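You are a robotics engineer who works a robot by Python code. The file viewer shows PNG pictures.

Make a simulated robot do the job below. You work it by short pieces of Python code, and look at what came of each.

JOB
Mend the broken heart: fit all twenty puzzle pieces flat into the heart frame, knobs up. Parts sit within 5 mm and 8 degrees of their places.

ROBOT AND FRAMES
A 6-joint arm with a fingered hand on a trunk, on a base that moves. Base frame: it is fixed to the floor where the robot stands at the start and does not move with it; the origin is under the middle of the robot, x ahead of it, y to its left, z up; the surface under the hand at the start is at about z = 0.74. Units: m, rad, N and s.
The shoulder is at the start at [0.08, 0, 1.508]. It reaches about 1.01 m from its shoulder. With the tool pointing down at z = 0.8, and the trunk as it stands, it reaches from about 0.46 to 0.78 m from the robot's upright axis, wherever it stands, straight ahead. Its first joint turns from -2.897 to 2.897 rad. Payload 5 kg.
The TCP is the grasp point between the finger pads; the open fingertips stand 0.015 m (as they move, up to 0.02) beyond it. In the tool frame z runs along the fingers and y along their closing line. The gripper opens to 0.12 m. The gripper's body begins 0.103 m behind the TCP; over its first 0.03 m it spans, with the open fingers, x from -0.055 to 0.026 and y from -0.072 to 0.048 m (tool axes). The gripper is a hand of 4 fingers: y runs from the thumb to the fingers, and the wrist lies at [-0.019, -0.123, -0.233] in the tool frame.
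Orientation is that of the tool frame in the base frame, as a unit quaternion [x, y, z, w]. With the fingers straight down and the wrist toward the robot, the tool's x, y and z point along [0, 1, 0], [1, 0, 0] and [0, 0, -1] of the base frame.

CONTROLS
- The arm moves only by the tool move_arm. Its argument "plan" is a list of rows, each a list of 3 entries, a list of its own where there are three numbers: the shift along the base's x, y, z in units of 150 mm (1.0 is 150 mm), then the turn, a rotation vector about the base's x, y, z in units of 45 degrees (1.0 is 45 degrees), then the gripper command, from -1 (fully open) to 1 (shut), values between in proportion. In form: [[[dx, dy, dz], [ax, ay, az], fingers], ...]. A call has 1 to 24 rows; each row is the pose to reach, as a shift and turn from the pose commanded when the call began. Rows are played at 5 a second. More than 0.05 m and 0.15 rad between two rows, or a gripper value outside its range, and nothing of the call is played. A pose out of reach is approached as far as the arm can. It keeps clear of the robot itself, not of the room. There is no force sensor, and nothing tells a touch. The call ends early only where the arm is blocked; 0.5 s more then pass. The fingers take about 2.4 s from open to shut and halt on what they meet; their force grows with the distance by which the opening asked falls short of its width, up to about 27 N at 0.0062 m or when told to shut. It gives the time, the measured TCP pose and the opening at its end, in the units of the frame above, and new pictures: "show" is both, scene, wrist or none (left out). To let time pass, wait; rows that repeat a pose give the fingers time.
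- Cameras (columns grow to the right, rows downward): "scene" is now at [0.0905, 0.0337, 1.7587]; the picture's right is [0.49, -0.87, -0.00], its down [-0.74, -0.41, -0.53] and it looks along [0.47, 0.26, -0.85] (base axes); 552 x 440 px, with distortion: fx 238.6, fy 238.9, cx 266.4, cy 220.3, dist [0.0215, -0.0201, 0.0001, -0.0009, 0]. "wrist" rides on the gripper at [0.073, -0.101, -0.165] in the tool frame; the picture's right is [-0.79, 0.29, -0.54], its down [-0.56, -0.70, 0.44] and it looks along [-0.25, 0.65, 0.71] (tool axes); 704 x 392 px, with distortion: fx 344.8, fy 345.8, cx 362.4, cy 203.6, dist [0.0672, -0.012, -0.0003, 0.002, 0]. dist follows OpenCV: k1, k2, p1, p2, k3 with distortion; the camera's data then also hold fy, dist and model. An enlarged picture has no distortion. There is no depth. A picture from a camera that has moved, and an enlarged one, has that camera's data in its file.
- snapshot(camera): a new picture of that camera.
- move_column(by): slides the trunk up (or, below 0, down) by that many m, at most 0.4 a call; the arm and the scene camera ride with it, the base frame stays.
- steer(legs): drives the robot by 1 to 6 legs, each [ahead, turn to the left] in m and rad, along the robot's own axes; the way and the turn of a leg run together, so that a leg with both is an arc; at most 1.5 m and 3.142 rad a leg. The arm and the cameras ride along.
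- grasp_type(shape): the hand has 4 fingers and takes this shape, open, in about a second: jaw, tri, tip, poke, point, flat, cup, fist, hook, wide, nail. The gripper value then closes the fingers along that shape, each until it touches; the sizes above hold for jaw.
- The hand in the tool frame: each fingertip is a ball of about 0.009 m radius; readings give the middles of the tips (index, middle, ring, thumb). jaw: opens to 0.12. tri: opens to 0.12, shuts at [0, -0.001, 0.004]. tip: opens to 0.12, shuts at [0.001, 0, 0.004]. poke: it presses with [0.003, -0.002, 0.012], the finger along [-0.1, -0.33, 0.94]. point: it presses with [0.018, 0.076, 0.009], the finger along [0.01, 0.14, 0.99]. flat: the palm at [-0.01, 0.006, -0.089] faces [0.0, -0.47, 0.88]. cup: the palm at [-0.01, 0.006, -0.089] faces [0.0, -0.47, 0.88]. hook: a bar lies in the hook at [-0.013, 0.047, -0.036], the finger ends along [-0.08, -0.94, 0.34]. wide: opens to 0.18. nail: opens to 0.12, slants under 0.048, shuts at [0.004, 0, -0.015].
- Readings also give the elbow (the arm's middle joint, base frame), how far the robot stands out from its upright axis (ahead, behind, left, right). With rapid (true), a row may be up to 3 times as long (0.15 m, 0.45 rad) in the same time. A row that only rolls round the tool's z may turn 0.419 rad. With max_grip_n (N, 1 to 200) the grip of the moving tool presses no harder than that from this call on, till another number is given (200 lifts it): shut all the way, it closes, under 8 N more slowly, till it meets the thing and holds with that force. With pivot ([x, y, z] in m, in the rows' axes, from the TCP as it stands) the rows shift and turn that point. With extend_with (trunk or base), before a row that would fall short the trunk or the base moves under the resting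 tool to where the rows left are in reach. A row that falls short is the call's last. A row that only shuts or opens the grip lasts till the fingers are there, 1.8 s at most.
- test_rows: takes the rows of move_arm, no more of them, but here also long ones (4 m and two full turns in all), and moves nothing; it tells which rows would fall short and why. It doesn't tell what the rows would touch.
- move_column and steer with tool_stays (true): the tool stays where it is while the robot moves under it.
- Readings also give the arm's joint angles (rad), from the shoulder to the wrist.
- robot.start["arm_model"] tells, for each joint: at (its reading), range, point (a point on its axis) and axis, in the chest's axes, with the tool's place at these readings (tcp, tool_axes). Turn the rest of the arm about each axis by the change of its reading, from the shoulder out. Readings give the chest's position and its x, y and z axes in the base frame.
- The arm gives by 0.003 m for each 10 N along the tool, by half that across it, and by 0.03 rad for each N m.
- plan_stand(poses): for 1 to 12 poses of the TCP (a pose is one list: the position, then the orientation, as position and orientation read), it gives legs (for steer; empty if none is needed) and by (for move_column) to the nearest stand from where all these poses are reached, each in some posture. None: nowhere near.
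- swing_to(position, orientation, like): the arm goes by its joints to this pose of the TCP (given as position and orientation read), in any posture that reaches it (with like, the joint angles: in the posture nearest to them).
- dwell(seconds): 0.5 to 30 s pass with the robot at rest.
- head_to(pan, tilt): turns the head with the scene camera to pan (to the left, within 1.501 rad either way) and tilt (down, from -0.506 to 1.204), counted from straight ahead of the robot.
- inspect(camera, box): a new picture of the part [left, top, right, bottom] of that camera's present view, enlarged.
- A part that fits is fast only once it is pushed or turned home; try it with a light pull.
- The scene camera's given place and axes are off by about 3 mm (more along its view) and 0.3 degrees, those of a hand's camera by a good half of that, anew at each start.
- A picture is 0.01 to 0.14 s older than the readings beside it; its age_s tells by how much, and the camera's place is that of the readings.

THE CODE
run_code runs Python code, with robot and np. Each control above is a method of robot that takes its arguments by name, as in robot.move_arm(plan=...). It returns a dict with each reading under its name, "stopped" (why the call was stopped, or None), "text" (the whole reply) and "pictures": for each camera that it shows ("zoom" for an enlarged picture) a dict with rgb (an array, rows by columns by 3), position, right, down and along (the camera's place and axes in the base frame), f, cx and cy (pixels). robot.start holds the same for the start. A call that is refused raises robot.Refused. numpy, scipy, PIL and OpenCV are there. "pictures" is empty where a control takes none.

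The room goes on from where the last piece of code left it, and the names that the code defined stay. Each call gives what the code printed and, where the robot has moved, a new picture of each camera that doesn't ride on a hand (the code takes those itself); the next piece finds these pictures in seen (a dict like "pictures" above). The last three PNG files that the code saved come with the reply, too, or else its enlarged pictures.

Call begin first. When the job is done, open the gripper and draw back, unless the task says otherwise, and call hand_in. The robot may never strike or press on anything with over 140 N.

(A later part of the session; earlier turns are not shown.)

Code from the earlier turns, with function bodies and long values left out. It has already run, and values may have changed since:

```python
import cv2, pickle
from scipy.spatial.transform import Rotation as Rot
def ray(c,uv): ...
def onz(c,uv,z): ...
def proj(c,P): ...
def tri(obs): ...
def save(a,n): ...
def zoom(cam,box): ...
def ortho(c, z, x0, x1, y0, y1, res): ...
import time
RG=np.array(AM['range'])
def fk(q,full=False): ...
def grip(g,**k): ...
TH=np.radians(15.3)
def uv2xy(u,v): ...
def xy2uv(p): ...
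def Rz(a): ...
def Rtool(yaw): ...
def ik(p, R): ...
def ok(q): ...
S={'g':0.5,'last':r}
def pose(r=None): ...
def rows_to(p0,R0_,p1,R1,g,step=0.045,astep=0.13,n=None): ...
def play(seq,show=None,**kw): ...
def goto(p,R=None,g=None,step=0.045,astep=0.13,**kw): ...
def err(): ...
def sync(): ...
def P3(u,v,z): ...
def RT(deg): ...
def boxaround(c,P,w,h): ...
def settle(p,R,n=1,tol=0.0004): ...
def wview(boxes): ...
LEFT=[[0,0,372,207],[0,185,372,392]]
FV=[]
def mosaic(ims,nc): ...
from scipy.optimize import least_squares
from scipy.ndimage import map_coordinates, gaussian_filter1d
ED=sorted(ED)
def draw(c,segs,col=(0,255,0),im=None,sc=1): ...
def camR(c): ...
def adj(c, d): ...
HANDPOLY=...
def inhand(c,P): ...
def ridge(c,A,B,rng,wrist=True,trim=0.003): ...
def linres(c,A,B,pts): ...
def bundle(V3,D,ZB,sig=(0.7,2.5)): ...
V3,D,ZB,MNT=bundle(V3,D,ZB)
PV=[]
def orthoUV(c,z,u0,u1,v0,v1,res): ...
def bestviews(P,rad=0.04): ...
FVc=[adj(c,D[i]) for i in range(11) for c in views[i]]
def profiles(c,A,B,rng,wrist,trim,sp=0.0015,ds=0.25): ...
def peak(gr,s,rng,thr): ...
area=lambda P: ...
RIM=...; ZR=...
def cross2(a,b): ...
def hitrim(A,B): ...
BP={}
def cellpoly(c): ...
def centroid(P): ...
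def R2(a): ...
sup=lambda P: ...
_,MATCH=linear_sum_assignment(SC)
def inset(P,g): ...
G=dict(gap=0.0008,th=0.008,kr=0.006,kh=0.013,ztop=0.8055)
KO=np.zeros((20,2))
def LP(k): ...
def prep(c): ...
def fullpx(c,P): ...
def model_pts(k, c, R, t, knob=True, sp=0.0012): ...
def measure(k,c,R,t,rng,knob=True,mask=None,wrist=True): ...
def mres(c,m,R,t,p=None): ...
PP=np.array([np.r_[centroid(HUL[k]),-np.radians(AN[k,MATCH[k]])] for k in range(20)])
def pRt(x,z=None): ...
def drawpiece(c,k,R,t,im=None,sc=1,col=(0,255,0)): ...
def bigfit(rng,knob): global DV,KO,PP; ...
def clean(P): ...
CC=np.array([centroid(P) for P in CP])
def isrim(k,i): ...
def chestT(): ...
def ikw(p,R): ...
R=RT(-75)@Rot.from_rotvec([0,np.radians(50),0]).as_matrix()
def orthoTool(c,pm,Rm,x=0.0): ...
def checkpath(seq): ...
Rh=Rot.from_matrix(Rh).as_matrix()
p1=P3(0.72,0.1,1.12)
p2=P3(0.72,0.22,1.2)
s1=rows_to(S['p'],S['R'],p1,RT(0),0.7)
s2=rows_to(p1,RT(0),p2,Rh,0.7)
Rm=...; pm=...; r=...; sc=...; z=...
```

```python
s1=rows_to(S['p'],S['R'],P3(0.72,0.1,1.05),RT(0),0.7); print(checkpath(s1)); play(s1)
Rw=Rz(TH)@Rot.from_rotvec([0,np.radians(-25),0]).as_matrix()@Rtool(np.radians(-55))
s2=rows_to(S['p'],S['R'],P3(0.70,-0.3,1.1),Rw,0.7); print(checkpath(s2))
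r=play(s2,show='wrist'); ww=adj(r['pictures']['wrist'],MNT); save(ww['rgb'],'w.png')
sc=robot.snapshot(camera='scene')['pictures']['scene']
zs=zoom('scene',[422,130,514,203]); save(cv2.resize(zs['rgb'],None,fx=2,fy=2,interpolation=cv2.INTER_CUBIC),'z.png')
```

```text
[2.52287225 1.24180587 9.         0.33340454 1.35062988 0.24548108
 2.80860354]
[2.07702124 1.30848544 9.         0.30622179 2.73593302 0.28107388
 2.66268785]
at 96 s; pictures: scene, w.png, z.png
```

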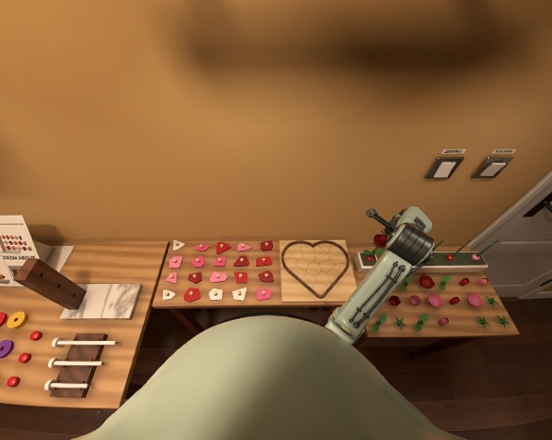

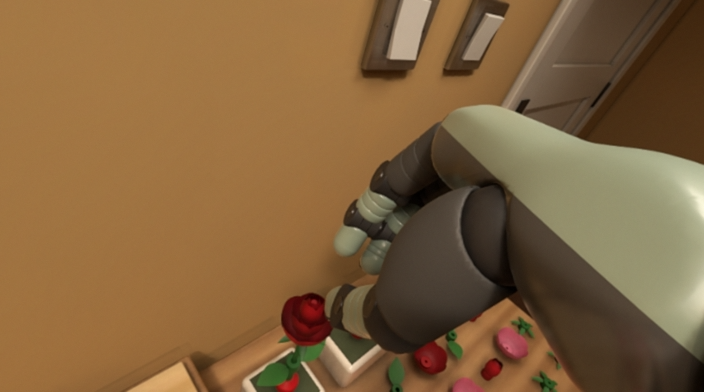

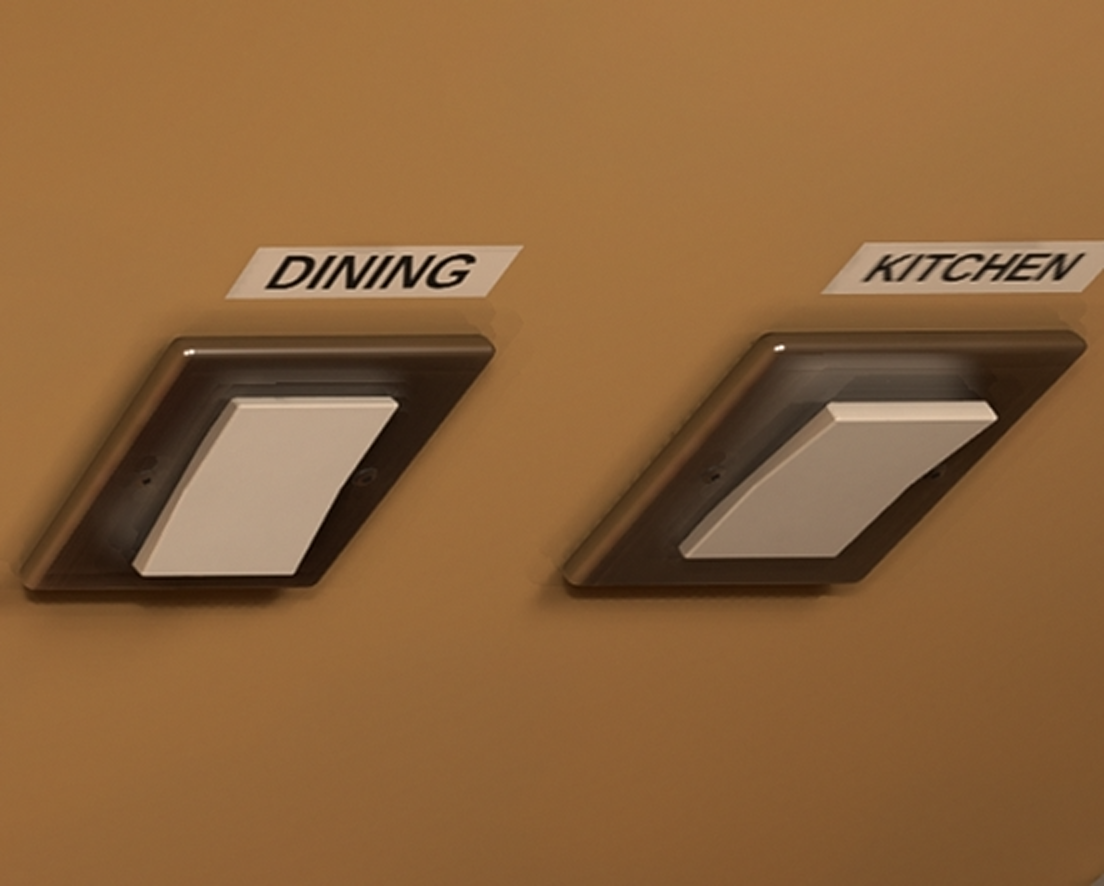

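```python
zsc=adj(zs,np.zeros(6))
for a,b in [((363,67),(22,577)),((445,68),(563,572)),((387,58),(141,574)),((416,59),(295,573)),((462,59),(688,557))]:
    P,e=tri([(ww,a),(zs,np.array(b)/2)]); print(np.round(xy2uv(P),4),round(P[2],3),e)
# board corners and direction
for px in [(12,122),(992,115),(1000,1028),(300,1032)]: print(0.88-px[1]*0.0003,0.04-px[0]*0.0003)
r=goto(P3(0.70,-0.1,1.0),RT(0))
for k in range(20): print(k,np.round(xy2uv(PP[k,:2]),4),np.round(xy2uv(CC[MATCH[k]]),4),round((-np.degrees(PP[k,2])+180)%360-180,1))
Dm=np.linalg.norm(CC[:,None]-CC[None],axis=2)+np.eye(20); print(np.round(np.sort(Dm,1)[:,:3]*1e3).T)
```

```text
[ 0.881  -0.4548] 1.149 [array([-0.8, -0.6]), array([1.1, 1.2])]
[ 0.8827 -0.6164] 1.149 [array([-0.7, -0.9]), array([1. , 2.2])]
[ 0.8694 -0.4765] 1.162 [array([0.6, 0.5]), array([-1.1, -1.2])]
[ 0.8647 -0.5184] 1.165 [array([-0.4, -0.5]), array([0.5, 0.9])]
[ 0.8754 -0.639 ] 1.163 [array([-0., -0.]), array([-0.2, -0.1])]
0.8434 0.0364
0.8455 -0.2576
0.5716000000000001 -0.26
0.5704 -0.049999999999999996
0 [0.8244 0.4898] [ 0.807  -0.1646] 144.1
1 [0.8115 0.3799] [ 0.807  -0.0324] 21.8
2 [0.8124 0.2908] [ 0.788  -0.2031] -26.2
3 [0.8129 0.1989] [ 0.7103 -0.2089] 39.8
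4 [0.82   0.0937] [ 0.7174 -0.1564] 12.6
5 [0.7403 0.4781] [ 0.6546 -0.0782] -128.9
6 [0.7408 0.3823] [ 0.7292 -0.0075] 88.5
7 [0.7414 0.2903] [ 0.7716 -0.0391] -162.9
8 [0.7421 0.1983] [ 0.6617 -0.1329] 102.4
9 [0.7426 0.1063] [ 0.7479 -0.2093] 179.8
10 [0.6692 0.4737] [ 0.7927 -0.1317] 19.9
11 [0.6699 0.3819] [ 0.7562 -0.0868] -16.8
12 [0.6705 0.29  ] [ 0.7548 -0.1405] 16.5
13 [0.6711 0.1979] [ 0.6207 -0.1151] -132.3
14 [0.6726 0.0946] [ 0.7985 -0.0832] 154.9
15 [0.5983 0.4732] [7.703e-01 7.000e-04] 90.2
16 [0.5989 0.3813] [ 0.7047 -0.1012] -138.6
17 [0.5994 0.2894] [ 0.7269 -0.0559] -29.5
18 [0.6    0.1974] [ 0.675  -0.1727] -152.3
19 [0.6008 0.1056] [ 0.6885 -0.0387] 144.5
[[36. 40. 42. 42. 50. 45. 42. 42. 38. 38. 41. 36. 36. 42. 36. 42. 42. 39.
  41. 50.]
 [49. 42. 49. 51. 52. 50. 45. 45. 51. 41. 43. 43. 39. 49. 40. 43. 43. 41.
  45. 53.]
 [51. 49. 51. 52. 55. 79. 53. 51. 53. 61. 71. 58. 49. 51. 48. 48. 50. 54.
  53. 53.]]
at 99 s; pictures: scene
```

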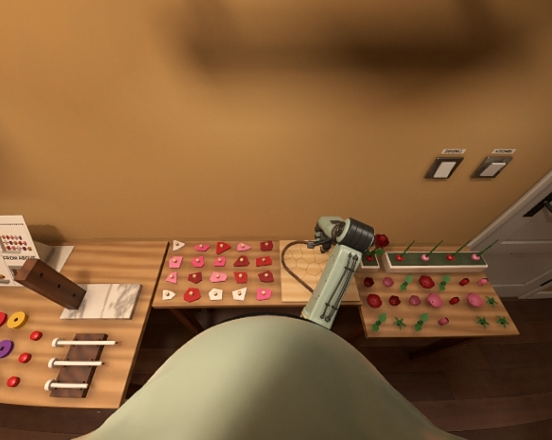

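```python
def offs(P,d):
    e=np.roll(P,-1,0)-P; e/=np.linalg.norm(e,axis=1)[:,None]; n=np.c_[e[:,1],-e[:,0]]; n0=np.roll(n,1,0)
    return P+d*(n+n0)/(1+(n*n0).sum(1))[:,None]
RO=offs(RIM,0.012); n=len(RO); ZS=ZB-0.0003
for rng in (6,3,2):
    OB=[]
    for ci,c in enumerate(FVc):
        for i in range(n):
            a,b=RO[i],RO[(i+1)%n]; e=b-a; out=np.array([e[1],-e[0]])
            top=(c['position'][:2]-a)@out<0
            z=ZR if top else ZS
            q=profiles(c,np.r_[a,z],np.r_[b,z],rng,ci<20,0.002,0.003)
            if q is None: continue
            uv,nn,s,pr,_=q; gr=gaussian_filter1d(pr.sum(2),2,axis=1,order=1)*4
            d,g=peak(gr,s,rng,20)
            if g.sum(): OB.append((c,i,top,uv[g]+d[g,None]*nn))
    def f(x):
        V=RO+x[1:].reshape(-1,2)*1e-3
        return np.r_[np.concatenate([linres(c,np.r_[V[i],ZR+x[0]*1e-3 if top else ZS],np.r_[V[(i+1)%n],ZR+x[0]*1e-3 if top else ZS],p) for c,i,top,p in OB]),x/3]
    s=least_squares(f,np.zeros(2*n+1),loss='soft_l1',f_scale=0.5,max_nfev=20); RO=RO+s.x[1:].reshape(-1,2)*1e-3; ZRO=ZR+s.x[0]*1e-3
    print(ZRO,np.median(np.abs(s.fun)))
print(np.round(np.linalg.norm(RO-offs(RIM,0.012),axis=1)*1e3,2))
# static samples: point, tangent, kind (0 line, 1 rim inner top, 2 inner bottom, 3 outer top, 4 outer bottom)
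def samp(a,b,z,sp,trim):
    L=np.linalg.norm(b-a)
    if L<2*trim+0.001: return np.zeros((0,3)),np.zeros((0,3))
    s=np.linspace(trim,L-trim,max(2,int((L-2*trim)/sp))); e=(b-a)/L
    return np.c_[a+s[:,None]*e,np.full(len(s),z)],np.tile(np.r_[e,0],(len(s),1))
FS=[]
for a,b in ED: FS.append(samp(V3[a][:2],BP[b][1] if b.islower() else V3[b][:2],ZB,0.002,0.004)+(0,))
for i in range(n):
    j=(i+1)%n
    FS+= [samp(RIM[i],RIM[j],ZR,0.002,0.002)+(1,),samp(RIM[i],RIM[j],ZS,0.002,0.002)+(2,),samp(RO[i],RO[j],ZRO,0.002,0.002)+(3,),samp(RO[i],RO[j],ZS,0.002,0.002)+(4,)]
FP=np.vstack([f[0] for f in FS]);FT=np.vstack([f[1] for f in FS]);FK=np.concatenate([[f[2]]*len(f[0]) for f in FS]).astype(int)
G['th']=0.008; G['kr']=0.006; G['gap']=0.00047; G['kh']=0.0155; KO[:]=0
POSE={k:pRt(PP[k]) for k in range(20)}; PLACED=[]
def hullpts(k,R,t,part):
    if part=='body': L=LP(k); P=np.vstack([np.c_[L,np.zeros(len(L))],np.c_[L,np.full(len(L),-G['th'])]])
    else: a=np.arange(0,6.28,0.4); C=G['kr']*np.c_[np.cos(a),np.sin(a)]; P=np.vstack([np.c_[C,0*a],np.c_[C,0*a+0.016]])
    return P@R.T+t
def occl(c,items,dil):
    m=np.zeros(c['rgb'].shape[:2],np.uint8)
    for P in items:
        if ((P-c['position'])@c['along']).min()<0.03: continue
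        uv=proj(c,P)
        if np.abs(uv).max()<20000: cv2.fillConvexPoly(m,cv2.convexHull(np.round(uv).astype(np.int32)),1)
    return cv2.dilate(m,cv2.getStructuringElement(cv2.MORPH_ELLIPSE,(2*dil+1,2*dil+1)))>0
def sample(c,W,T,rng,occ=None,wrist=True,mask=None):
    uv=proj(c,W); h,w=c['rgb'].shape[:2]; mg=rng+5
    m=(uv[:,0]>mg)&(uv[:,0]<w-mg)&(uv[:,1]>mg)&(uv[:,1]<h-mg)&((W-c['position'])@c['along']>0.05)
    idx=np.nonzero(m)[0]
    if occ is not None and len(idx): idx=idx[~occ[np.round(uv[idx,1]).astype(int),np.round(uv[idx,0]).astype(int)]]
    if wrist and len(idx): idx=idx[~(mask or inhand)(c,W[idx])]
    if len(idx)==0: return None
    W,T,uv=W[idx],T[idx],uv[idx]
    d=proj(c,W+1e-4*T)-uv; d/=np.linalg.norm(d,axis=1)[:,None]; nn=np.c_[-d[:,1],d[:,0]]
    o=proj(c,W+1e-4*np.cross(T,[0,0,1]))-uv; nn*=np.sign((o*nn).sum(1))[:,None]
    s=np.arange(-rng-4,rng+4.01,0.25)
    pr=sum(cv2.remap(prep(c)['fl'],q[...,0].astype(np.float32),q[...,1].astype(np.float32),cv2.INTER_LINEAR) for q in[uv[:,None]+s[None,:,None]*nn[:,None]+o*d[:,None] for o in(-1,0,1)])/3
    return idx,uv,nn,s,pr
def meas_frame(c,rng,held=None,wrist=True):
    side=((c['position']-FP)*np.cross(FT,[0,0,1])).sum(1)>0
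    use=(FK==0)|((FK==1)&side)|((FK==2)&~side)|((FK==3)&~side)|((FK==4)&side)
    items=[hullpts(k,*POSE[k],p) for k in PLACED for p in('body','knob')]
    if held: items+=[hullpts(*held,p) for p in('body','knob')]
    q=sample(c,FP[use],FT[use],rng,occl(c,items,int(rng+4)),wrist)
    if q is None: return None
    idx,uv,nn,s,pr=q; kd=FK[use][idx]; I=pr.sum(2)
    g1=gaussian_filter1d(I,2,axis=1,order=1)*4/25
    lg=gaussian_filter1d(np.log(I+10),3,axis=1); rd=((np.roll(lg,12,1)+np.roll(lg,-12,1))/2-lg)/0.06
    rd=np.where(np.minimum(np.roll(lg,12,1),np.roll(lg,-12,1))-lg>-0.02,rd,np.minimum(rd,0))
    gr=np.where((kd==0)[:,None],rd,np.where((kd<3)[:,None],-g1,g1))
    dd,ok=peak(gr,s,rng,1.0)
    return dict(p=FP[use][idx][ok],n=nn[ok],uv=uv[ok]+dd[ok,None]*nn[ok],w=np.where(kd[ok]==0,1,0.5))
def gn(fun,x,prior,fs,its=6):
    for it in range(its):
        r0,w0_=fun(x); J=np.array([(fun(x+1e-3*np.eye(len(x))[j])[0]-r0)/1e-3 for j in range(len(x))]).T
        w=w0_/(1+(r0/fs)**2); H=J.T@(J*w[:,None])+np.diag(prior**2); x=x+np.linalg.solve(H,-J.T@(w*r0)-prior**2*x)
    return x,r0,np.sqrt(np.diag(np.linalg.inv(H)))
def locate(cs,held=None):
    x=np.zeros(6)
    for rng in(7,3,2):
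        ms=[(c,meas_frame(adj(c,x*1e-3),rng,held)) for c in cs]; ms=[(c,m) for c,m in ms if m is not None and len(m['p'])]
        def fun(x): return np.concatenate([((proj(adj(c,x*1e-3),m['p'])-m['uv'])*m['n']).sum(1) for c,m in ms]),np.concatenate([m['w'] for c,m in ms])*2
        x,r0,sd=gn(fun,x,np.array([2,2,2,1.2,1.2,1.2]),rng/5)
    return x,len(r0),np.median(np.abs(r0)),sd
# tool pose from a corrected camera pose (nominal mount, averaged from readings, plus the mount error)
allv=FV+PV
CPOS=np.mean([pose(f['r'])[1].T@(f['full']['position']-pose(f['r'])[0]) for f in allv],0)
CROT=Rot.from_matrix([pose(f['r'])[1].T@camR(f['full']) for f in allv]).mean().as_matrix()
CPOS=CPOS+CROT@MNT[:3]; CROT=CROT@Rot.from_rotvec(MNT[3:]).as_matrix(); print(CPOS)
def toolof(c): R=camR(c)@CROT.T; return c['position']-R@CPOS,R
def shots(boxes=LEFT): return [prep(adj(zoom('wrist',b),MNT)) for b in boxes]
def probe(tag=''):
    cs=shots(); x,nn,md,sd=locate(cs); p,R=toolof(adj(cs[0],x*1e-3))
    e=p-S['p']; print(tag,'true-cmd',np.round(np.r_[xy2uv(e),e[2]]*1e3,2),np.round(np.degrees(Rot.from_matrix(R@S['R'].T).as_rotvec()),2),'cam noise',np.round(x,1),nn,round(md,2),S['last']['clock'])
    return p,R
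base=P3(0.73,-0.13,0.87)
goto(base,RT(0)); probe('arrive'); S['last']=robot.dwell(seconds=1.0); probe('dwell')
for d in [(0.5,0,0),(1,0,0),(1.5,0,0),(1,0,0),(0.5,0,0),(0,0,0),(0,0.5,0),(0,1,0),(0,0.5,0),(0,0,0),(0,0,-1),(0,0,-5),(0,0,-15),(0,0,0)]:
    goto(base+P3(*d)*1e-3); probe(str(d))
```

```text
0.8162035173615666 0.07983647907174618
0.8162145501323034 0.06713134826966675
0.816065298738218 0.058147810252747005
[0.4  0.61 0.67 0.68 0.62 0.62 0.43 0.17 0.38 0.36 1.75 1.12 0.51 0.47
 0.4  0.2  0.45 0.42 0.39 0.59 0.79 0.47 0.57 0.79]
[ 0.07094649 -0.10342176 -0.16517479]
arrive true-cmd [ 0.51 -1.02 -1.6 ] [0.25 0.36 0.15] cam noise [-0.   0.4  0.2 -1.4  0.6  1.1] 616 0.07 99.9
dwell true-cmd [ 0.13 -0.75 -1.7 ] [0.15 0.18 0.1 ] cam noise [-0.3  0.8  1.5 -1.2 -0.1 -0.7] 618 0.07 100.9
(0.5, 0, 0) true-cmd [-0.45 -0.66 -1.63] [0.15 0.18 0.1 ] cam noise [-0.2  0.8  1.5 -1.2 -0.1 -0.7] 617 0.07 101.1
(1, 0, 0) true-cmd [-0.66  0.22 -0.58] [0.1  0.26 0.07] cam noise [-0.8  0.6  0.6  1.  -0.4 -0.4] 610 0.09 101.6
(1.5, 0, 0) true-cmd [-1.24  0.29 -0.7 ] [0.1  0.28 0.08] cam noise [-0.9  0.7  0.7  0.9 -0.4 -0.4] 611 0.08 101.9
(1, 0, 0) true-cmd [-0.86  0.23  0.04] [0.13 0.15 0.1 ] cam noise [ 0.3  0.5  0.3 -1.2 -0.1 -0.1] 612 0.07 102.4
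(0.5, 0, 0) true-cmd [-0.35  0.2   0.07] [0.13 0.15 0.1 ] cam noise [ 0.2  0.5  0.4 -1.1 -0.1 -0.1] 614 0.07 102.7
(0, 0, 0) true-cmd [-0.75  0.12 -0.05] [0.11 0.14 0.09] cam noise [ 1.  -0.5  0.  -0.2 -0.3 -0.2] 612 0.07 103.1
(0, 0.5, 0) true-cmd [-1.76  0.43 -0.15] [0.14 0.25 0.09] cam noise [-0.5  0.4  0.2 -0.1 -0.1 -0.1] 615 0.06 103.6
(0, 1, 0) true-cmd [-1.74  0.03 -0.11] [0.14 0.24 0.1 ] cam noise [-0.5  0.4  0.  -0.1 -0.1 -0.2] 613 0.07 103.9
(0, 0.5, 0) true-cmd [-1.76  0.5  -0.04] [0.14 0.24 0.1 ] cam noise [-0.6  0.4  0.  -0.1 -0.1 -0.1] 614 0.07 104.2
(0, 0, 0) true-cmd [-1.67  0.94 -0.05] [0.14 0.25 0.1 ] cam noise [-0.5  0.4  0.1 -0.1 -0.  -0.1] 612 0.06 104.5
(0, 0, -1) true-cmd [-1.67  0.94 -0.14] [0.1  0.2  0.09] cam noise [ 0.6  2.2 -0.6 -0.9 -0.7 -1.1] 612 0.06 105.0
(0, 0, -5) true-cmd [-1.56  0.78  0.47] [0.11 0.26 0.11] cam noise [-0.   0.1  0.1  0.7 -0.2 -0.1] 613 0.07 105.6
(0, 0, -15) true-cmd [-2.62  0.57 -0.2 ] [0.12 0.25 0.09] cam noise [0.5 0.3 0.5 0.4 0.2 0.3] 614 0.08 106.3
(0, 0, 0) true-cmd [-1.95  0.49  0.44] [0.11 0.15 0.07] cam noise [ 0.7 -0.1  0.9  0.5  0.6 -0.5] 616 0.06 106.9
at 107 s; pictures: scene, 178_zoom.png, 180_zoom.png, 181_zoom.png
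```

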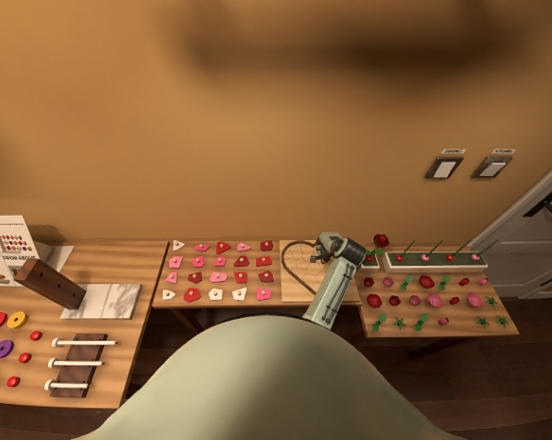

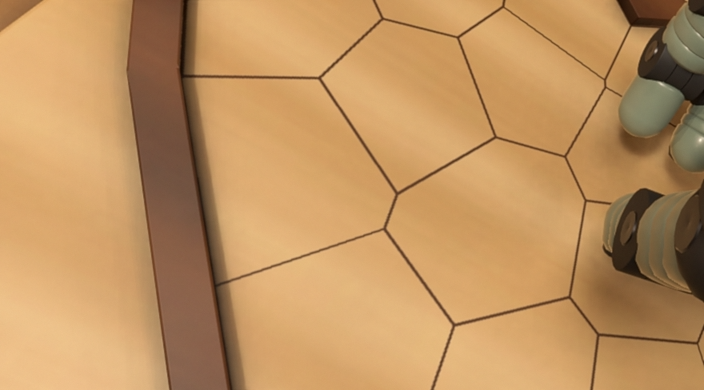

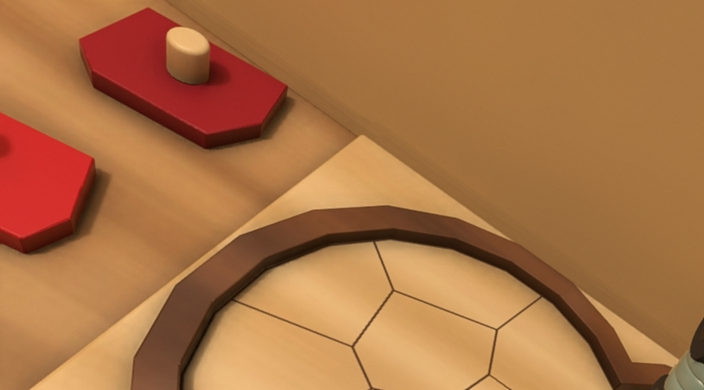

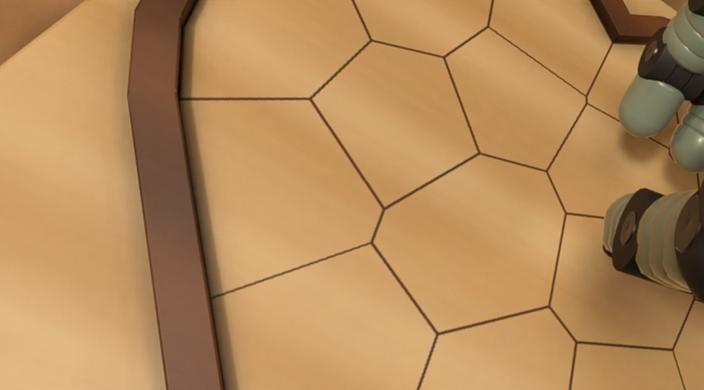

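```python
CH=np.mean([f['r']['chest position'] for f in allv],0); CHR=Rot.from_matrix([np.array(f['r']['chest axes']).T for f in allv]).mean().as_matrix(); print(CH)
def qof(p,R): return [q for q in ik(CHR.T@(p-CH),CHR.T@R) if q[5]<0][0]
def truepose():
    cs=shots([[0,150,372,357]]); x,nn,md,sd=locate(cs); return toolof(adj(cs[0],x*1e-3))
LOG=[]
t0=time.time()
for ax in range(3):
    for s in list(np.arange(0,5,0.5))+list(np.arange(5,-0.1,-0.5)):
        d=np.zeros(3); d[ax]=s*1e-3
        r=goto(base+P3(*d)); p,R=truepose(); LOG.append((S['p'].copy(),S['R'].copy(),p,R,r))
print(time.time()-t0)
def plot(series,name,h=170,w=1000):
    ims=[]
    for title,ys in series:
        im=np.full((h,w,3),255,np.uint8); lo=min(y.min() for y in ys); hi=max(y.max() for y in ys)+1e-9
        for y,col in zip(ys,[(0,0,255),(255,0,0),(0,160,0)]):
            P=np.c_[np.linspace(20,w-10,len(y)),h-10-(y-lo)/(hi-lo)*(h-30)].astype(np.int32); cv2.polylines(im,[P],False,col,1,cv2.LINE_AA)
            for q in P: cv2.circle(im,tuple(map(int,q)),2,col,-1)
        cv2.putText(im,'%s range %.2f'%(title,hi-lo),(5,14),0,0.5,(0,0,0)); im[-1]=0; ims.append(im)
    save(np.vstack(ims),name)
qc=np.array([qof(l[0],l[1]) for l in LOG])*1e3; qt=np.array([qof(l[2],l[3]) for l in LOG])*1e3; qr=np.array([l[4]['joint angles'] for l in LOG])*1e3
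plot([('q%d'%j,[qc[:,j],qt[:,j],qr[:,j]]) for j in(0,1,3,4,5,6)],'a.png')
pc=np.array([np.r_[xy2uv(l[0]),l[0][2]] for l in LOG])*1e3; pt=np.array([np.r_[xy2uv(l[2]),l[2][2]] for l in LOG])*1e3
plot([('uvz'[j],[pc[:,j],pt[:,j]]) for j in range(3)],'b.png')
```

```text
[0.11399524 0.12395238 1.44838095]
108.98044776916504
at 132 s; pictures: scene, a.png, b.png
```

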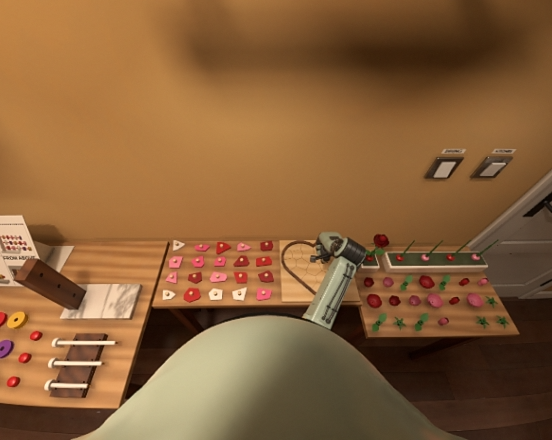

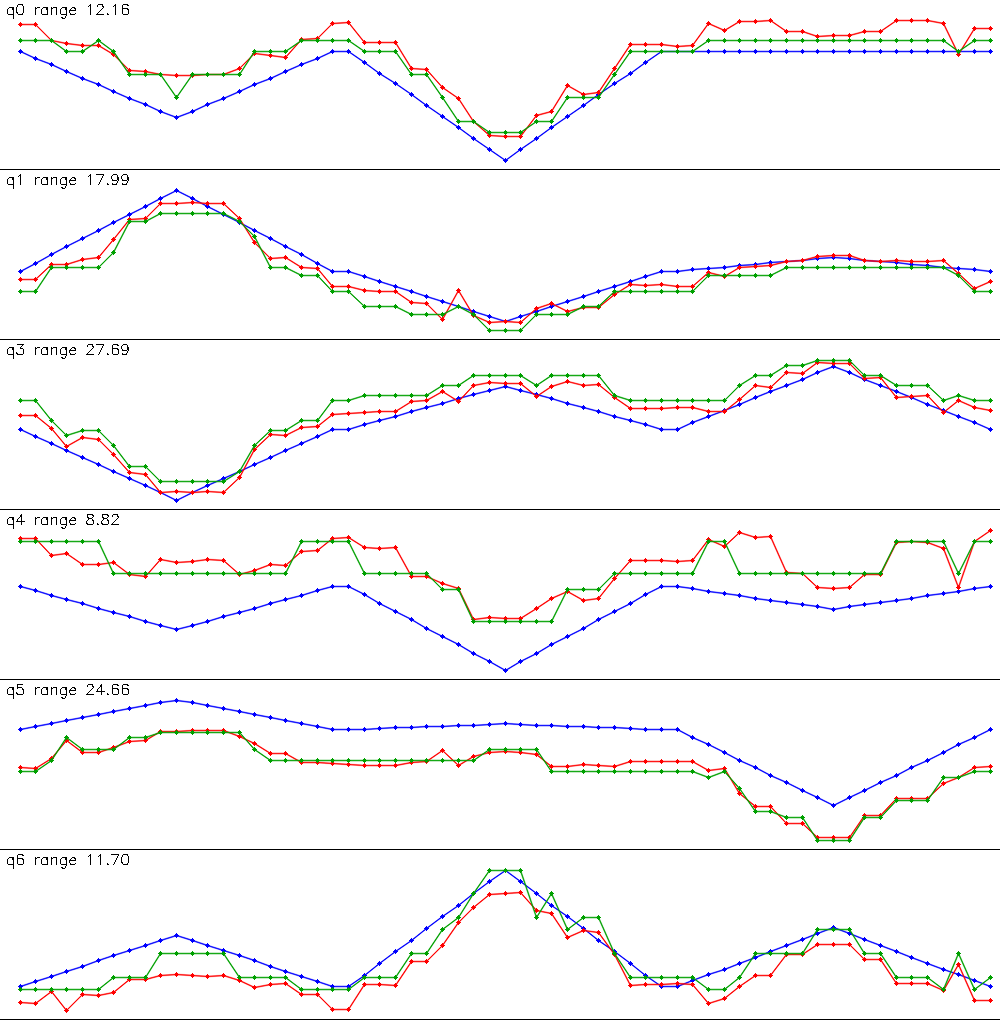

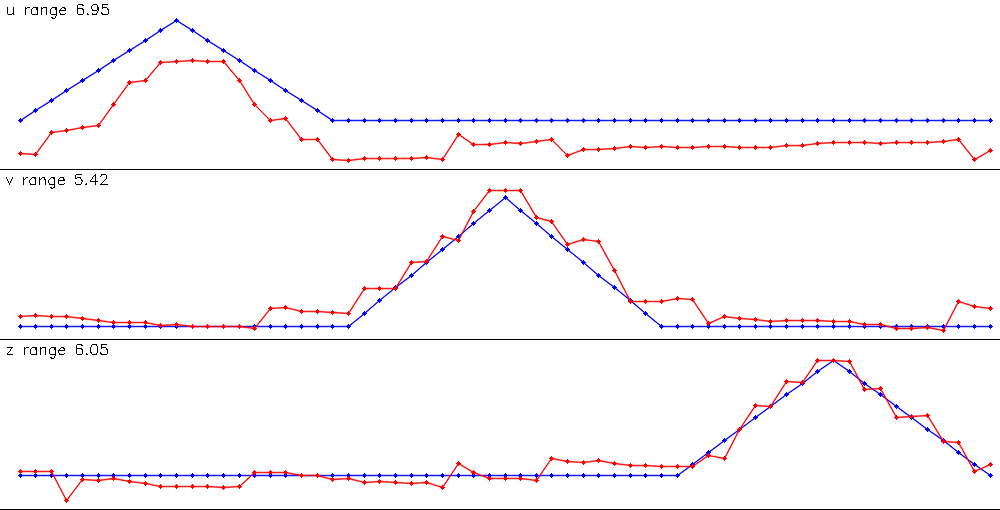

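```python
PITCH=4.0; GP=np.array([0,0.002,0.0042]); GH=0.011
def RG_(psi,pitch=None): return RT(psi)@Rot.from_rotvec([-np.radians(PITCH if pitch is None else pitch),0,0]).as_matrix()
def tcp_for(pt,R): return np.array(pt)-R@GP
NEAR=[[215,190,465,329]]
def fitpose(k,cs,R,t,prior,rngs=(14,6,3),mask=None,knob=True,types=None):
    # x: shift mm, turn mrad (world axes); prior: sigmas
    x=np.zeros(6); ps=lambda x:(Rot.from_rotvec(x[3:]*1e-3).as_matrix()@R,t+x[:3]*1e-3)
    for rng in rngs:
        ms=[(c,measure(k,c,*ps(x),rng,knob,mask)) for c in cs]; ms=[(c,m) for c,m in ms if m is not None and len(m['p'])]
        def fun(x):
            R_,t_=ps(x); return np.concatenate([mres(c,m,R_,t_) for c,m in ms]),np.concatenate([np.where(m['typ']==4,0.2,1.0) for c,m in ms])
        x,r0,sd=gn(fun,x,1/np.array(prior,float),max(rng/4,0.7))
    info=dict(n=len(r0),tot=sum(m['tot'] for c,m in ms),med=round(float(np.median(np.abs(r0))),2),inl=int((np.abs(r0)<1.2).sum()),sd=np.round(sd,2),x=np.round(x,2),ms=ms)
    return ps(x)+(info,)
def brief(i): return {a:b for a,b in i.items() if a!='ms'}
def tilt(R): return np.round(np.degrees(xy2uv(R[:,2])),2)
def yawof(R): return np.degrees(np.arctan2(R[1,0]-R[0,1],R[0,0]+R[1,1]))
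def dbg(k,c,R,t,info=None,sc=1):
    im=drawpiece(c,k,R,t,sc=sc)
    if info:
        for cc,m in info['ms']:
            if cc is c:
                for p in m['uv']: cv2.circle(im,tuple(np.round((p+0.5)*sc-0.5).astype(int)),1,(0,0,255),-1)
    return im
k=12; psi=0; Rg=RG_(psi); R,t=POSE[k]
goto(P3(0.70,-0.1,0.90),Rg,g=0.6)
goto(tcp_for(t+[0,0,GH+0.07],Rg),Rg); goto(tcp_for(t+[0,0,GH+0.022],Rg),Rg)
cs=shots([[200,200,460,392]]); R1,t1,info=fitpose(k,cs,R,t,[3,3,0.01,0.01,0.01,50]); print(brief(info))
p,Rt=toolof(cs[0]); print('knob in tool',np.round(Rt.T@(t1+[0,0,GH+0.022]-p)*1e3,2),np.round((p-S['p'])*1e3,2))
save(np.vstack([cs[0]['rgb'],dbg(k,cs[0],R1,t1,info)]),'a.png')
```

```text
{'n': 114, 'tot': 114, 'med': 0.15, 'inl': 114, 'sd': array([0.08, 0.05, 0.01, 0.01, 0.01, 4.67]), 'x': array([-0.13,  0.25,  0.  , -0.  ,  0.  ,  3.75])}
knob in tool [0.03 4.73 3.91] [-2.7  -0.5  -0.45]
at 136 s; pictures: scene, a.png
```

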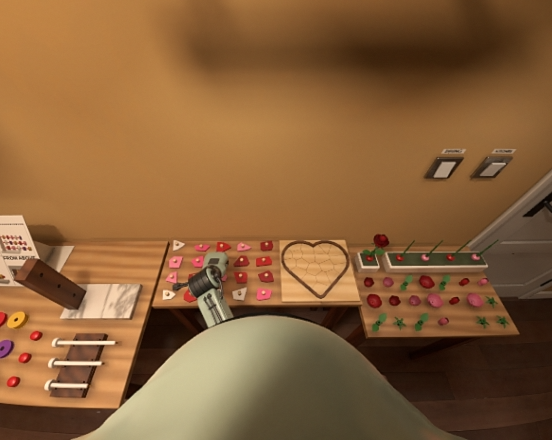

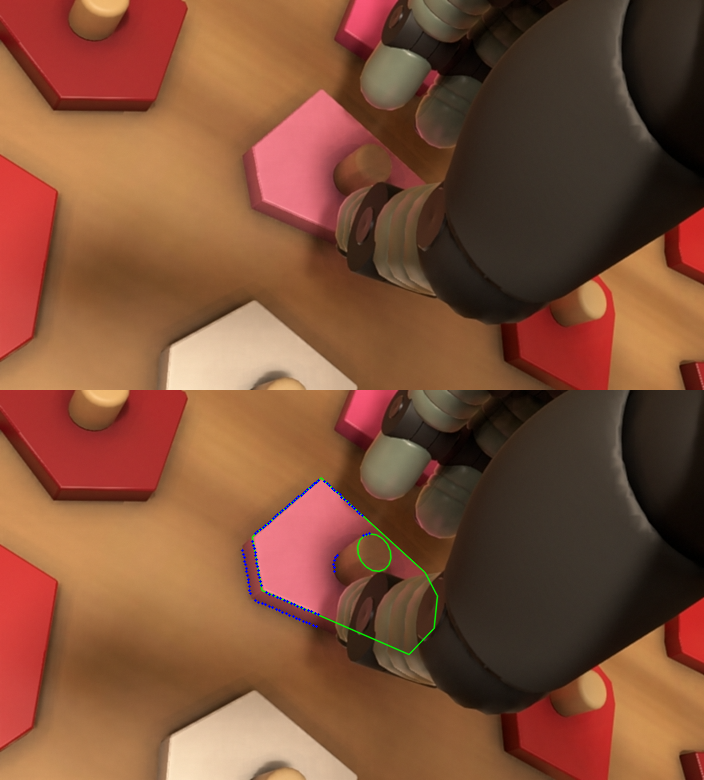

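```python
BOX=[[225,205,455,333]]
e=(t1+[0,0,GH+0.022])-(p+Rt@GP); 
goto(S['p']+e); goto(S['p']+[0,0,-0.022],step=0.008); ims=[]
cs=shots(BOX); R1,t1,info=fitpose(k,cs,R,t,[3,3,0.01,0.01,0.01,50]); p,Rt=toolof(cs[0]); print('knob in tool',np.round(Rt.T@(t1+[0,0,GH]-p)*1e3,2)); ims.append(cs[0]['rgb'])
r=play([(S['p'],S['R'],1.0)],max_grip_n=6); print(r['width'],r['fingertips'],r['clock'])
r=robot.dwell(seconds=0.5); print(r['width'],r['fingertips'],r['clock'])
cs=shots(BOX); R2_,t2,info=fitpose(k,cs,R,t,[3,3,1,30,30,50]); p,Rt=toolof(cs[0]); print('knob in tool',np.round(Rt.T@(t2+R2_@[0,0,GH]-p)*1e3,2),tilt(R2_),brief(info)); ims.append(dbg(k,cs[0],R2_,t2,info))
r=goto(S['p']+[0,0,0.02],step=0.008); print(r['width'],r['fingertips'])
cs=shots(BOX); R3,t3,info=fitpose(k,cs,R2_,t2+[0,0,0.02],[3,3,1,30,30,50]); p,Rt=toolof(cs[0]); print('knob in tool',np.round(Rt.T@(t3+R3@[0,0,GH]-p)*1e3,2),tilt(R3),brief(info)); ims+=[cs[0]['rgb'],dbg(k,cs[0],R3,t3,info)]
save(mosaic(ims,2),'a.png')
```

```text
knob in tool [-1.53  2.1   6.18]
0.0126 [[0.0109, 0.0162, 0.0054], [-0.0107, 0.0142, 0.0049], [-0.0336, -0.008, -0.0652], [0.0001, -0.0163, 0.0039]] 138.3
0.0043 [[0.0107, 0.0099, 0.0049], [-0.0114, 0.0134, 0.0048], [-0.0336, -0.008, -0.0652], [-0.0009, -0.0149, 0.0047]] 138.8
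knob in tool [-1.48  2.61  6.88] [-0.51 -0.15] {'n': 52, 'tot': 55, 'med': 0.14, 'inl': 52, 'sd': array([ 0.44,  0.18,  0.76, 11.61,  8.07,  8.06]), 'x': array([ 0.39, -0.39, -0.18,  4.82, -7.92, 11.14])}
0.0034 [[0.0102, 0.0079, 0.0046], [-0.0109, 0.0119, 0.0046], [-0.0329, -0.0068, -0.0757], [0.0, -0.0133, 0.0043]]
knob in tool [-2.34  0.29  4.98] [-0.25 -5.09] {'n': 30, 'tot': 108, 'med': 0.51, 'inl': 21, 'sd': array([ 0.81,  0.12,  0.88, 17.26, 24.01, 10.22]), 'x': array([-9.000e-01, -6.300e-01,  9.000e-02,  8.252e+01,  2.254e+01,
        9.865e+01])}
at 140 s; pictures: scene, a.png
```

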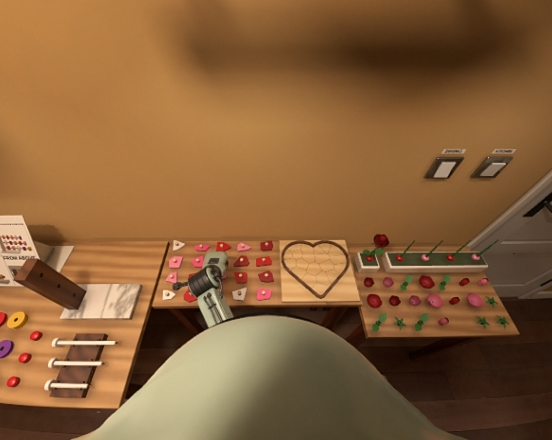

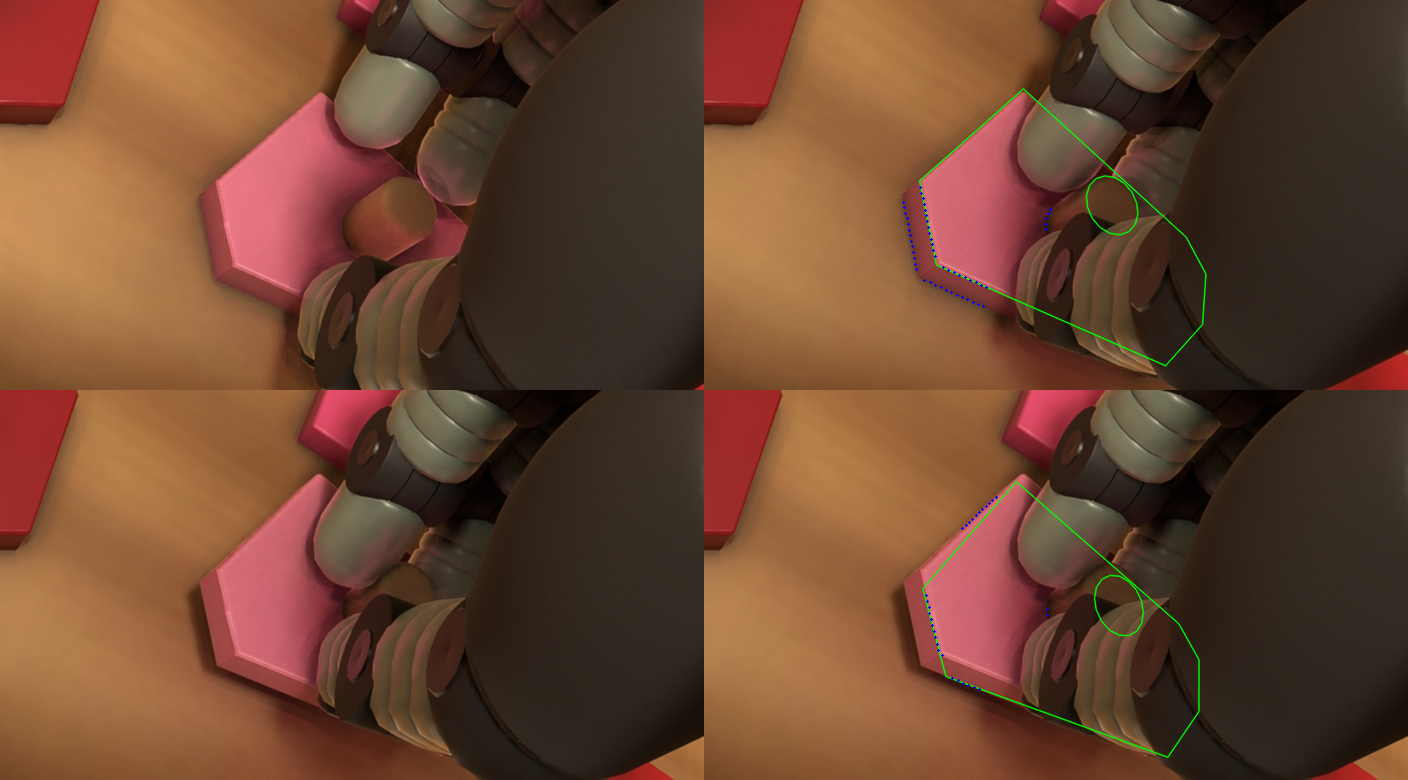

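```python
zc=cs[0]
def zoom2full(zc,pts): return fullpx(zc,zc['position']+ray(zc,pts)*0.2).astype(np.float32)
POLY_C=zoom2full(zc,[(430,-150),(355,25),(335,90),(308,140),(308,182),(335,205),(338,218),(312,240),(311,325),(370,357),(450,377),(520,420),(900,560),(1400,560),(1400,-150)])
def polymask(poly):
    M=np.zeros((1200,2000),np.uint8); cv2.fillPoly(M,[np.round(poly*2+200).astype(np.int32)],1)
    def f(c,P):
        q=np.round(fullpx(c,P)*2+200).astype(int); return M[np.clip(q[:,1],0,1199),np.clip(q[:,0],0,1999)]>0
    return f
mask_c=polymask(POLY_C); inhand=polymask(HANDPOLY)
def logim(c):
    if 'L' not in c: c['L']=np.log(c['rgb'].astype(np.float32)+25)
    return c['L']
def gradim(c,sg=1.2):
    key='Gr%.1f'%sg
    if key not in c:
        L=cv2.GaussianBlur(logim(c),(0,0),sg); c[key]=(cv2.Sobel(L,cv2.CV_32F,1,0)/8,cv2.Sobel(L,cv2.CV_32F,0,1)/8)
    return c[key]
def edge_pts(k,c,R,t,sp=0.0008):
    L=LP(k); cl=R.T@(c['position']-t); out=[]
    for i in range(len(L)):
        a,b=L[i],L[(i+1)%len(L)]; e=b-a; ln=np.linalg.norm(e)
        if ln<0.004: continue
        e/=ln; n=np.array([e[1],-e[0]]); s=np.linspace(0.0012,ln-0.0012,max(2,int(ln/sp))); wv=((cl[:2]-a)@n)/cl[2]*G['th']
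        for z,ty in ([(0,0)] if wv<0.0001 else [(0,1),(-G['th'],2)] if wv>0.0011 else []):
            o=[0.0,0.00013,0.0][ty]
            out.append(np.c_[a+s[:,None]*e-o*n,np.full(len(s),z),np.tile(np.r_[e,0,ty,i],(len(s),1))])
    if not out: return np.zeros((0,8))
    E=np.vstack(out); lam=(0.016-E[:,2])/(cl[2]-E[:,2]); hid=np.zeros(len(E),bool)
    for fr in np.linspace(0,1,6): hid|=np.linalg.norm(E[:,:2]+(cl[:2]-E[:,:2])*(lam*fr)[:,None],axis=1)<G['kr']+0.0012
    return E[~hid]
def measure2(k,c,R,t,rng,mask,occ=None):
    E=edge_pts(k,c,R,t); W=E[:,:3]@R.T+t; uv=proj(c,W); h,w=c['rgb'].shape[:2]; mg=rng+4
    m=(uv[:,0]>mg)&(uv[:,0]<w-mg)&(uv[:,1]>mg)&(uv[:,1]<h-mg)&((W-c['position'])@c['along']>0.05)
    if mask is not None and m.any(): m&=~mask(c,W)
    if occ is not None and m.any(): ii=np.nonzero(m)[0]; m[ii]=~occ[np.round(uv[ii,1]).astype(int),np.round(uv[ii,0]).astype(int)]
    if m.sum()<3: return None
    E,W,uv=E[m],W[m],uv[m]
    d=proj(c,W+1e-4*E[:,3:6]@R.T)-uv; d/=np.linalg.norm(d,axis=1)[:,None]; nn=np.c_[-d[:,1],d[:,0]]
    o=proj(c,W+1e-4*np.c_[E[:,4],-E[:,3],E[:,5]]@R.T)-uv; nn*=np.sign((o*nn).sum(1))[:,None]
    s=np.arange(-rng-3,rng+3.01,0.25)
    pr=sum(cv2.remap(prep(c)['fl'],q[...,0].astype(np.float32),q[...,1].astype(np.float32),cv2.INTER_LINEAR) for q in[uv[:,None]+s[None,:,None]*nn[:,None]+o*d[:,None] for o in(-2,-1,0,1,2)])/5
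    g=gaussian_filter1d(pr,2.5,axis=1,order=1)*4
    gr=np.linalg.norm(g,axis=2); ty=E[:,6].astype(int)
    gr=np.where((ty==1)[:,None],np.maximum(-g.sum(2)/1.5,0),gr)
    dd,ok=peak(gr*np.exp(-0.5*(s/(rng*1.0))**2) if rng>3 else gr,s,rng,1.5)
    return dict(p=E[ok,:3],n=nn[ok],uv=uv[ok]+dd[ok,None]*nn[ok],typ=ty[ok],eid=E[ok,7].astype(int),tot=len(E))
def score(k,c,R,t,mask,X,sg):
    E=edge_pts(k,c,R,t,0.0012); W=E[:,:3]@R.T+t; uv=proj(c,W); h,w=c['rgb'].shape[:2]
    m=(uv[:,0]>5)&(uv[:,0]<w-5)&(uv[:,1]>5)&(uv[:,1]<h-5)
    if mask is not None: m&=~mask(c,W)
    E,W,uv=E[m],W[m],uv[m]
    if len(E)==0: return np.zeros(len(X))
    Rs=Rot.from_rotvec(X[:,3:]*1e-3).as_matrix()
    Wn=np.einsum('nij,pj->npi',Rs,W-t)+t+X[:,None,:3]*1e-3; Tn=np.einsum('nij,pj->npi',Rs,E[:,3:6]@R.T)
    U=proj(c,Wn.reshape(-1,3)); d=proj(c,(Wn+1e-4*Tn).reshape(-1,3))-U; d/=np.linalg.norm(d,axis=1)[:,None]
    U=U.reshape(len(X),-1,2).astype(np.float32); d=d.reshape(len(X),-1,2); gx,gy=gradim(c,sg)
    gx=cv2.remap(gx,U[...,0],U[...,1],cv2.INTER_LINEAR); gy=cv2.remap(gy,U[...,0],U[...,1],cv2.INTER_LINEAR)
    a=np.linalg.norm(-gx*d[...,1:]+gy*d[...,:1],axis=2)-np.linalg.norm(gx*d[...,:1]+gy*d[...,1:],axis=2)
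    return np.tanh(np.maximum(a,0)*sg/0.06).sum(1)
RNG=np.random.default_rng(0)
def search(k,cs,R,t,prior,mask):
    prior=np.array(prior,float); mu=np.zeros(6); C=np.diag(prior**2)
    for it,sg in enumerate([3.0,3.0,2.0,2.0,1.2,1.2,1.2]):
        X=RNG.multivariate_normal(mu,C,3000 if it==0 else 1200); X[0]=mu
        sc=sum(score(k,c,R,t,mask,X,sg) for c in cs)-0.7*((X/prior)**2).sum(1)
        el=X[np.argsort(-sc)[:30]]; mu=el[0]; dv=el-mu; C=dv.T@dv/30*0.8+np.diag((prior*0.01)**2)
    return mu
def fit2(k,cs,R,t,prior,mask,glob=True,occs=None,rngs=(4,2.5,2),wt=3.0):
    prior=np.array(prior,float); x=search(k,cs,R,t,prior,mask) if glob else np.zeros(6)
    ps=lambda x:(Rot.from_rotvec(x[3:]*1e-3).as_matrix()@R,t+x[:3]*1e-3)
    for rng in rngs:
        ms=[(c,measure2(k,c,*ps(x),rng,mask,None if occs is None else occs[i])) for i,c in enumerate(cs)]; ms=[(c,m) for c,m in ms if m is not None and len(m['p'])]
        if not ms: return R,t,dict(n=0,inl=0,tot=0,ms=[])
        def fun(x):
            R_,t_=ps(x); return np.concatenate([mres(c,m,R_,t_) for c,m in ms]),np.concatenate([np.array([1,0.6,0.7])[m['typ']] for c,m in ms])*wt/3
        x,r0,sd=gn(fun,x,1/prior,max(rng/4,0.6))
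    return ps(x)+(dict(n=len(r0),tot=sum(m['tot'] for c,m in ms),med=round(float(np.median(np.abs(r0))),2),inl=int((np.abs(r0)<1).sum()),sd=np.round(sd,2).tolist(),x=np.round(x,2).tolist(),ms=ms),)
ims=[]
for rep in range(2):
    robot.dwell(seconds=1.0); cs=shots(BOX); t0=time.time()
    R3,t3,info=fit2(k,cs,R2_,t2+[0,0,0.02],[2,2,1,40,40,80],mask_c); p,Rt=toolof(cs[0]); print('knob in tool',np.round(Rt.T@(t3+R3@[0,0,GH]-p)*1e3,2),tilt(R3),brief(info),time.time()-t0); ims+=[cs[0]['rgb'],dbg(k,cs[0],R3,t3,info)]
save(mosaic(ims,2),'a.png')
```

```text
knob in tool [-1.29  3.26  6.39] [-2.89  0.03] {'n': 90, 'tot': 90, 'med': 0.18, 'inl': 90, 'sd': [0.38, 0.14, 0.67, 12.82, 6.17, 7.67], 'x': [2.37, 0.44, -0.9, 7.08, -41.23, 32.12]} 0.4834864139556885
knob in tool [-1.27  3.24  6.33] [-2.88  0.05] {'n': 90, 'tot': 90, 'med': 0.18, 'inl': 89, 'sd': [0.38, 0.14, 0.68, 12.83, 6.18, 7.67], 'x': [2.34, 0.44, -0.94, 6.64, -41.04, 32.37]} 0.8960046768188477
at 142 s; pictures: scene, a.png
```

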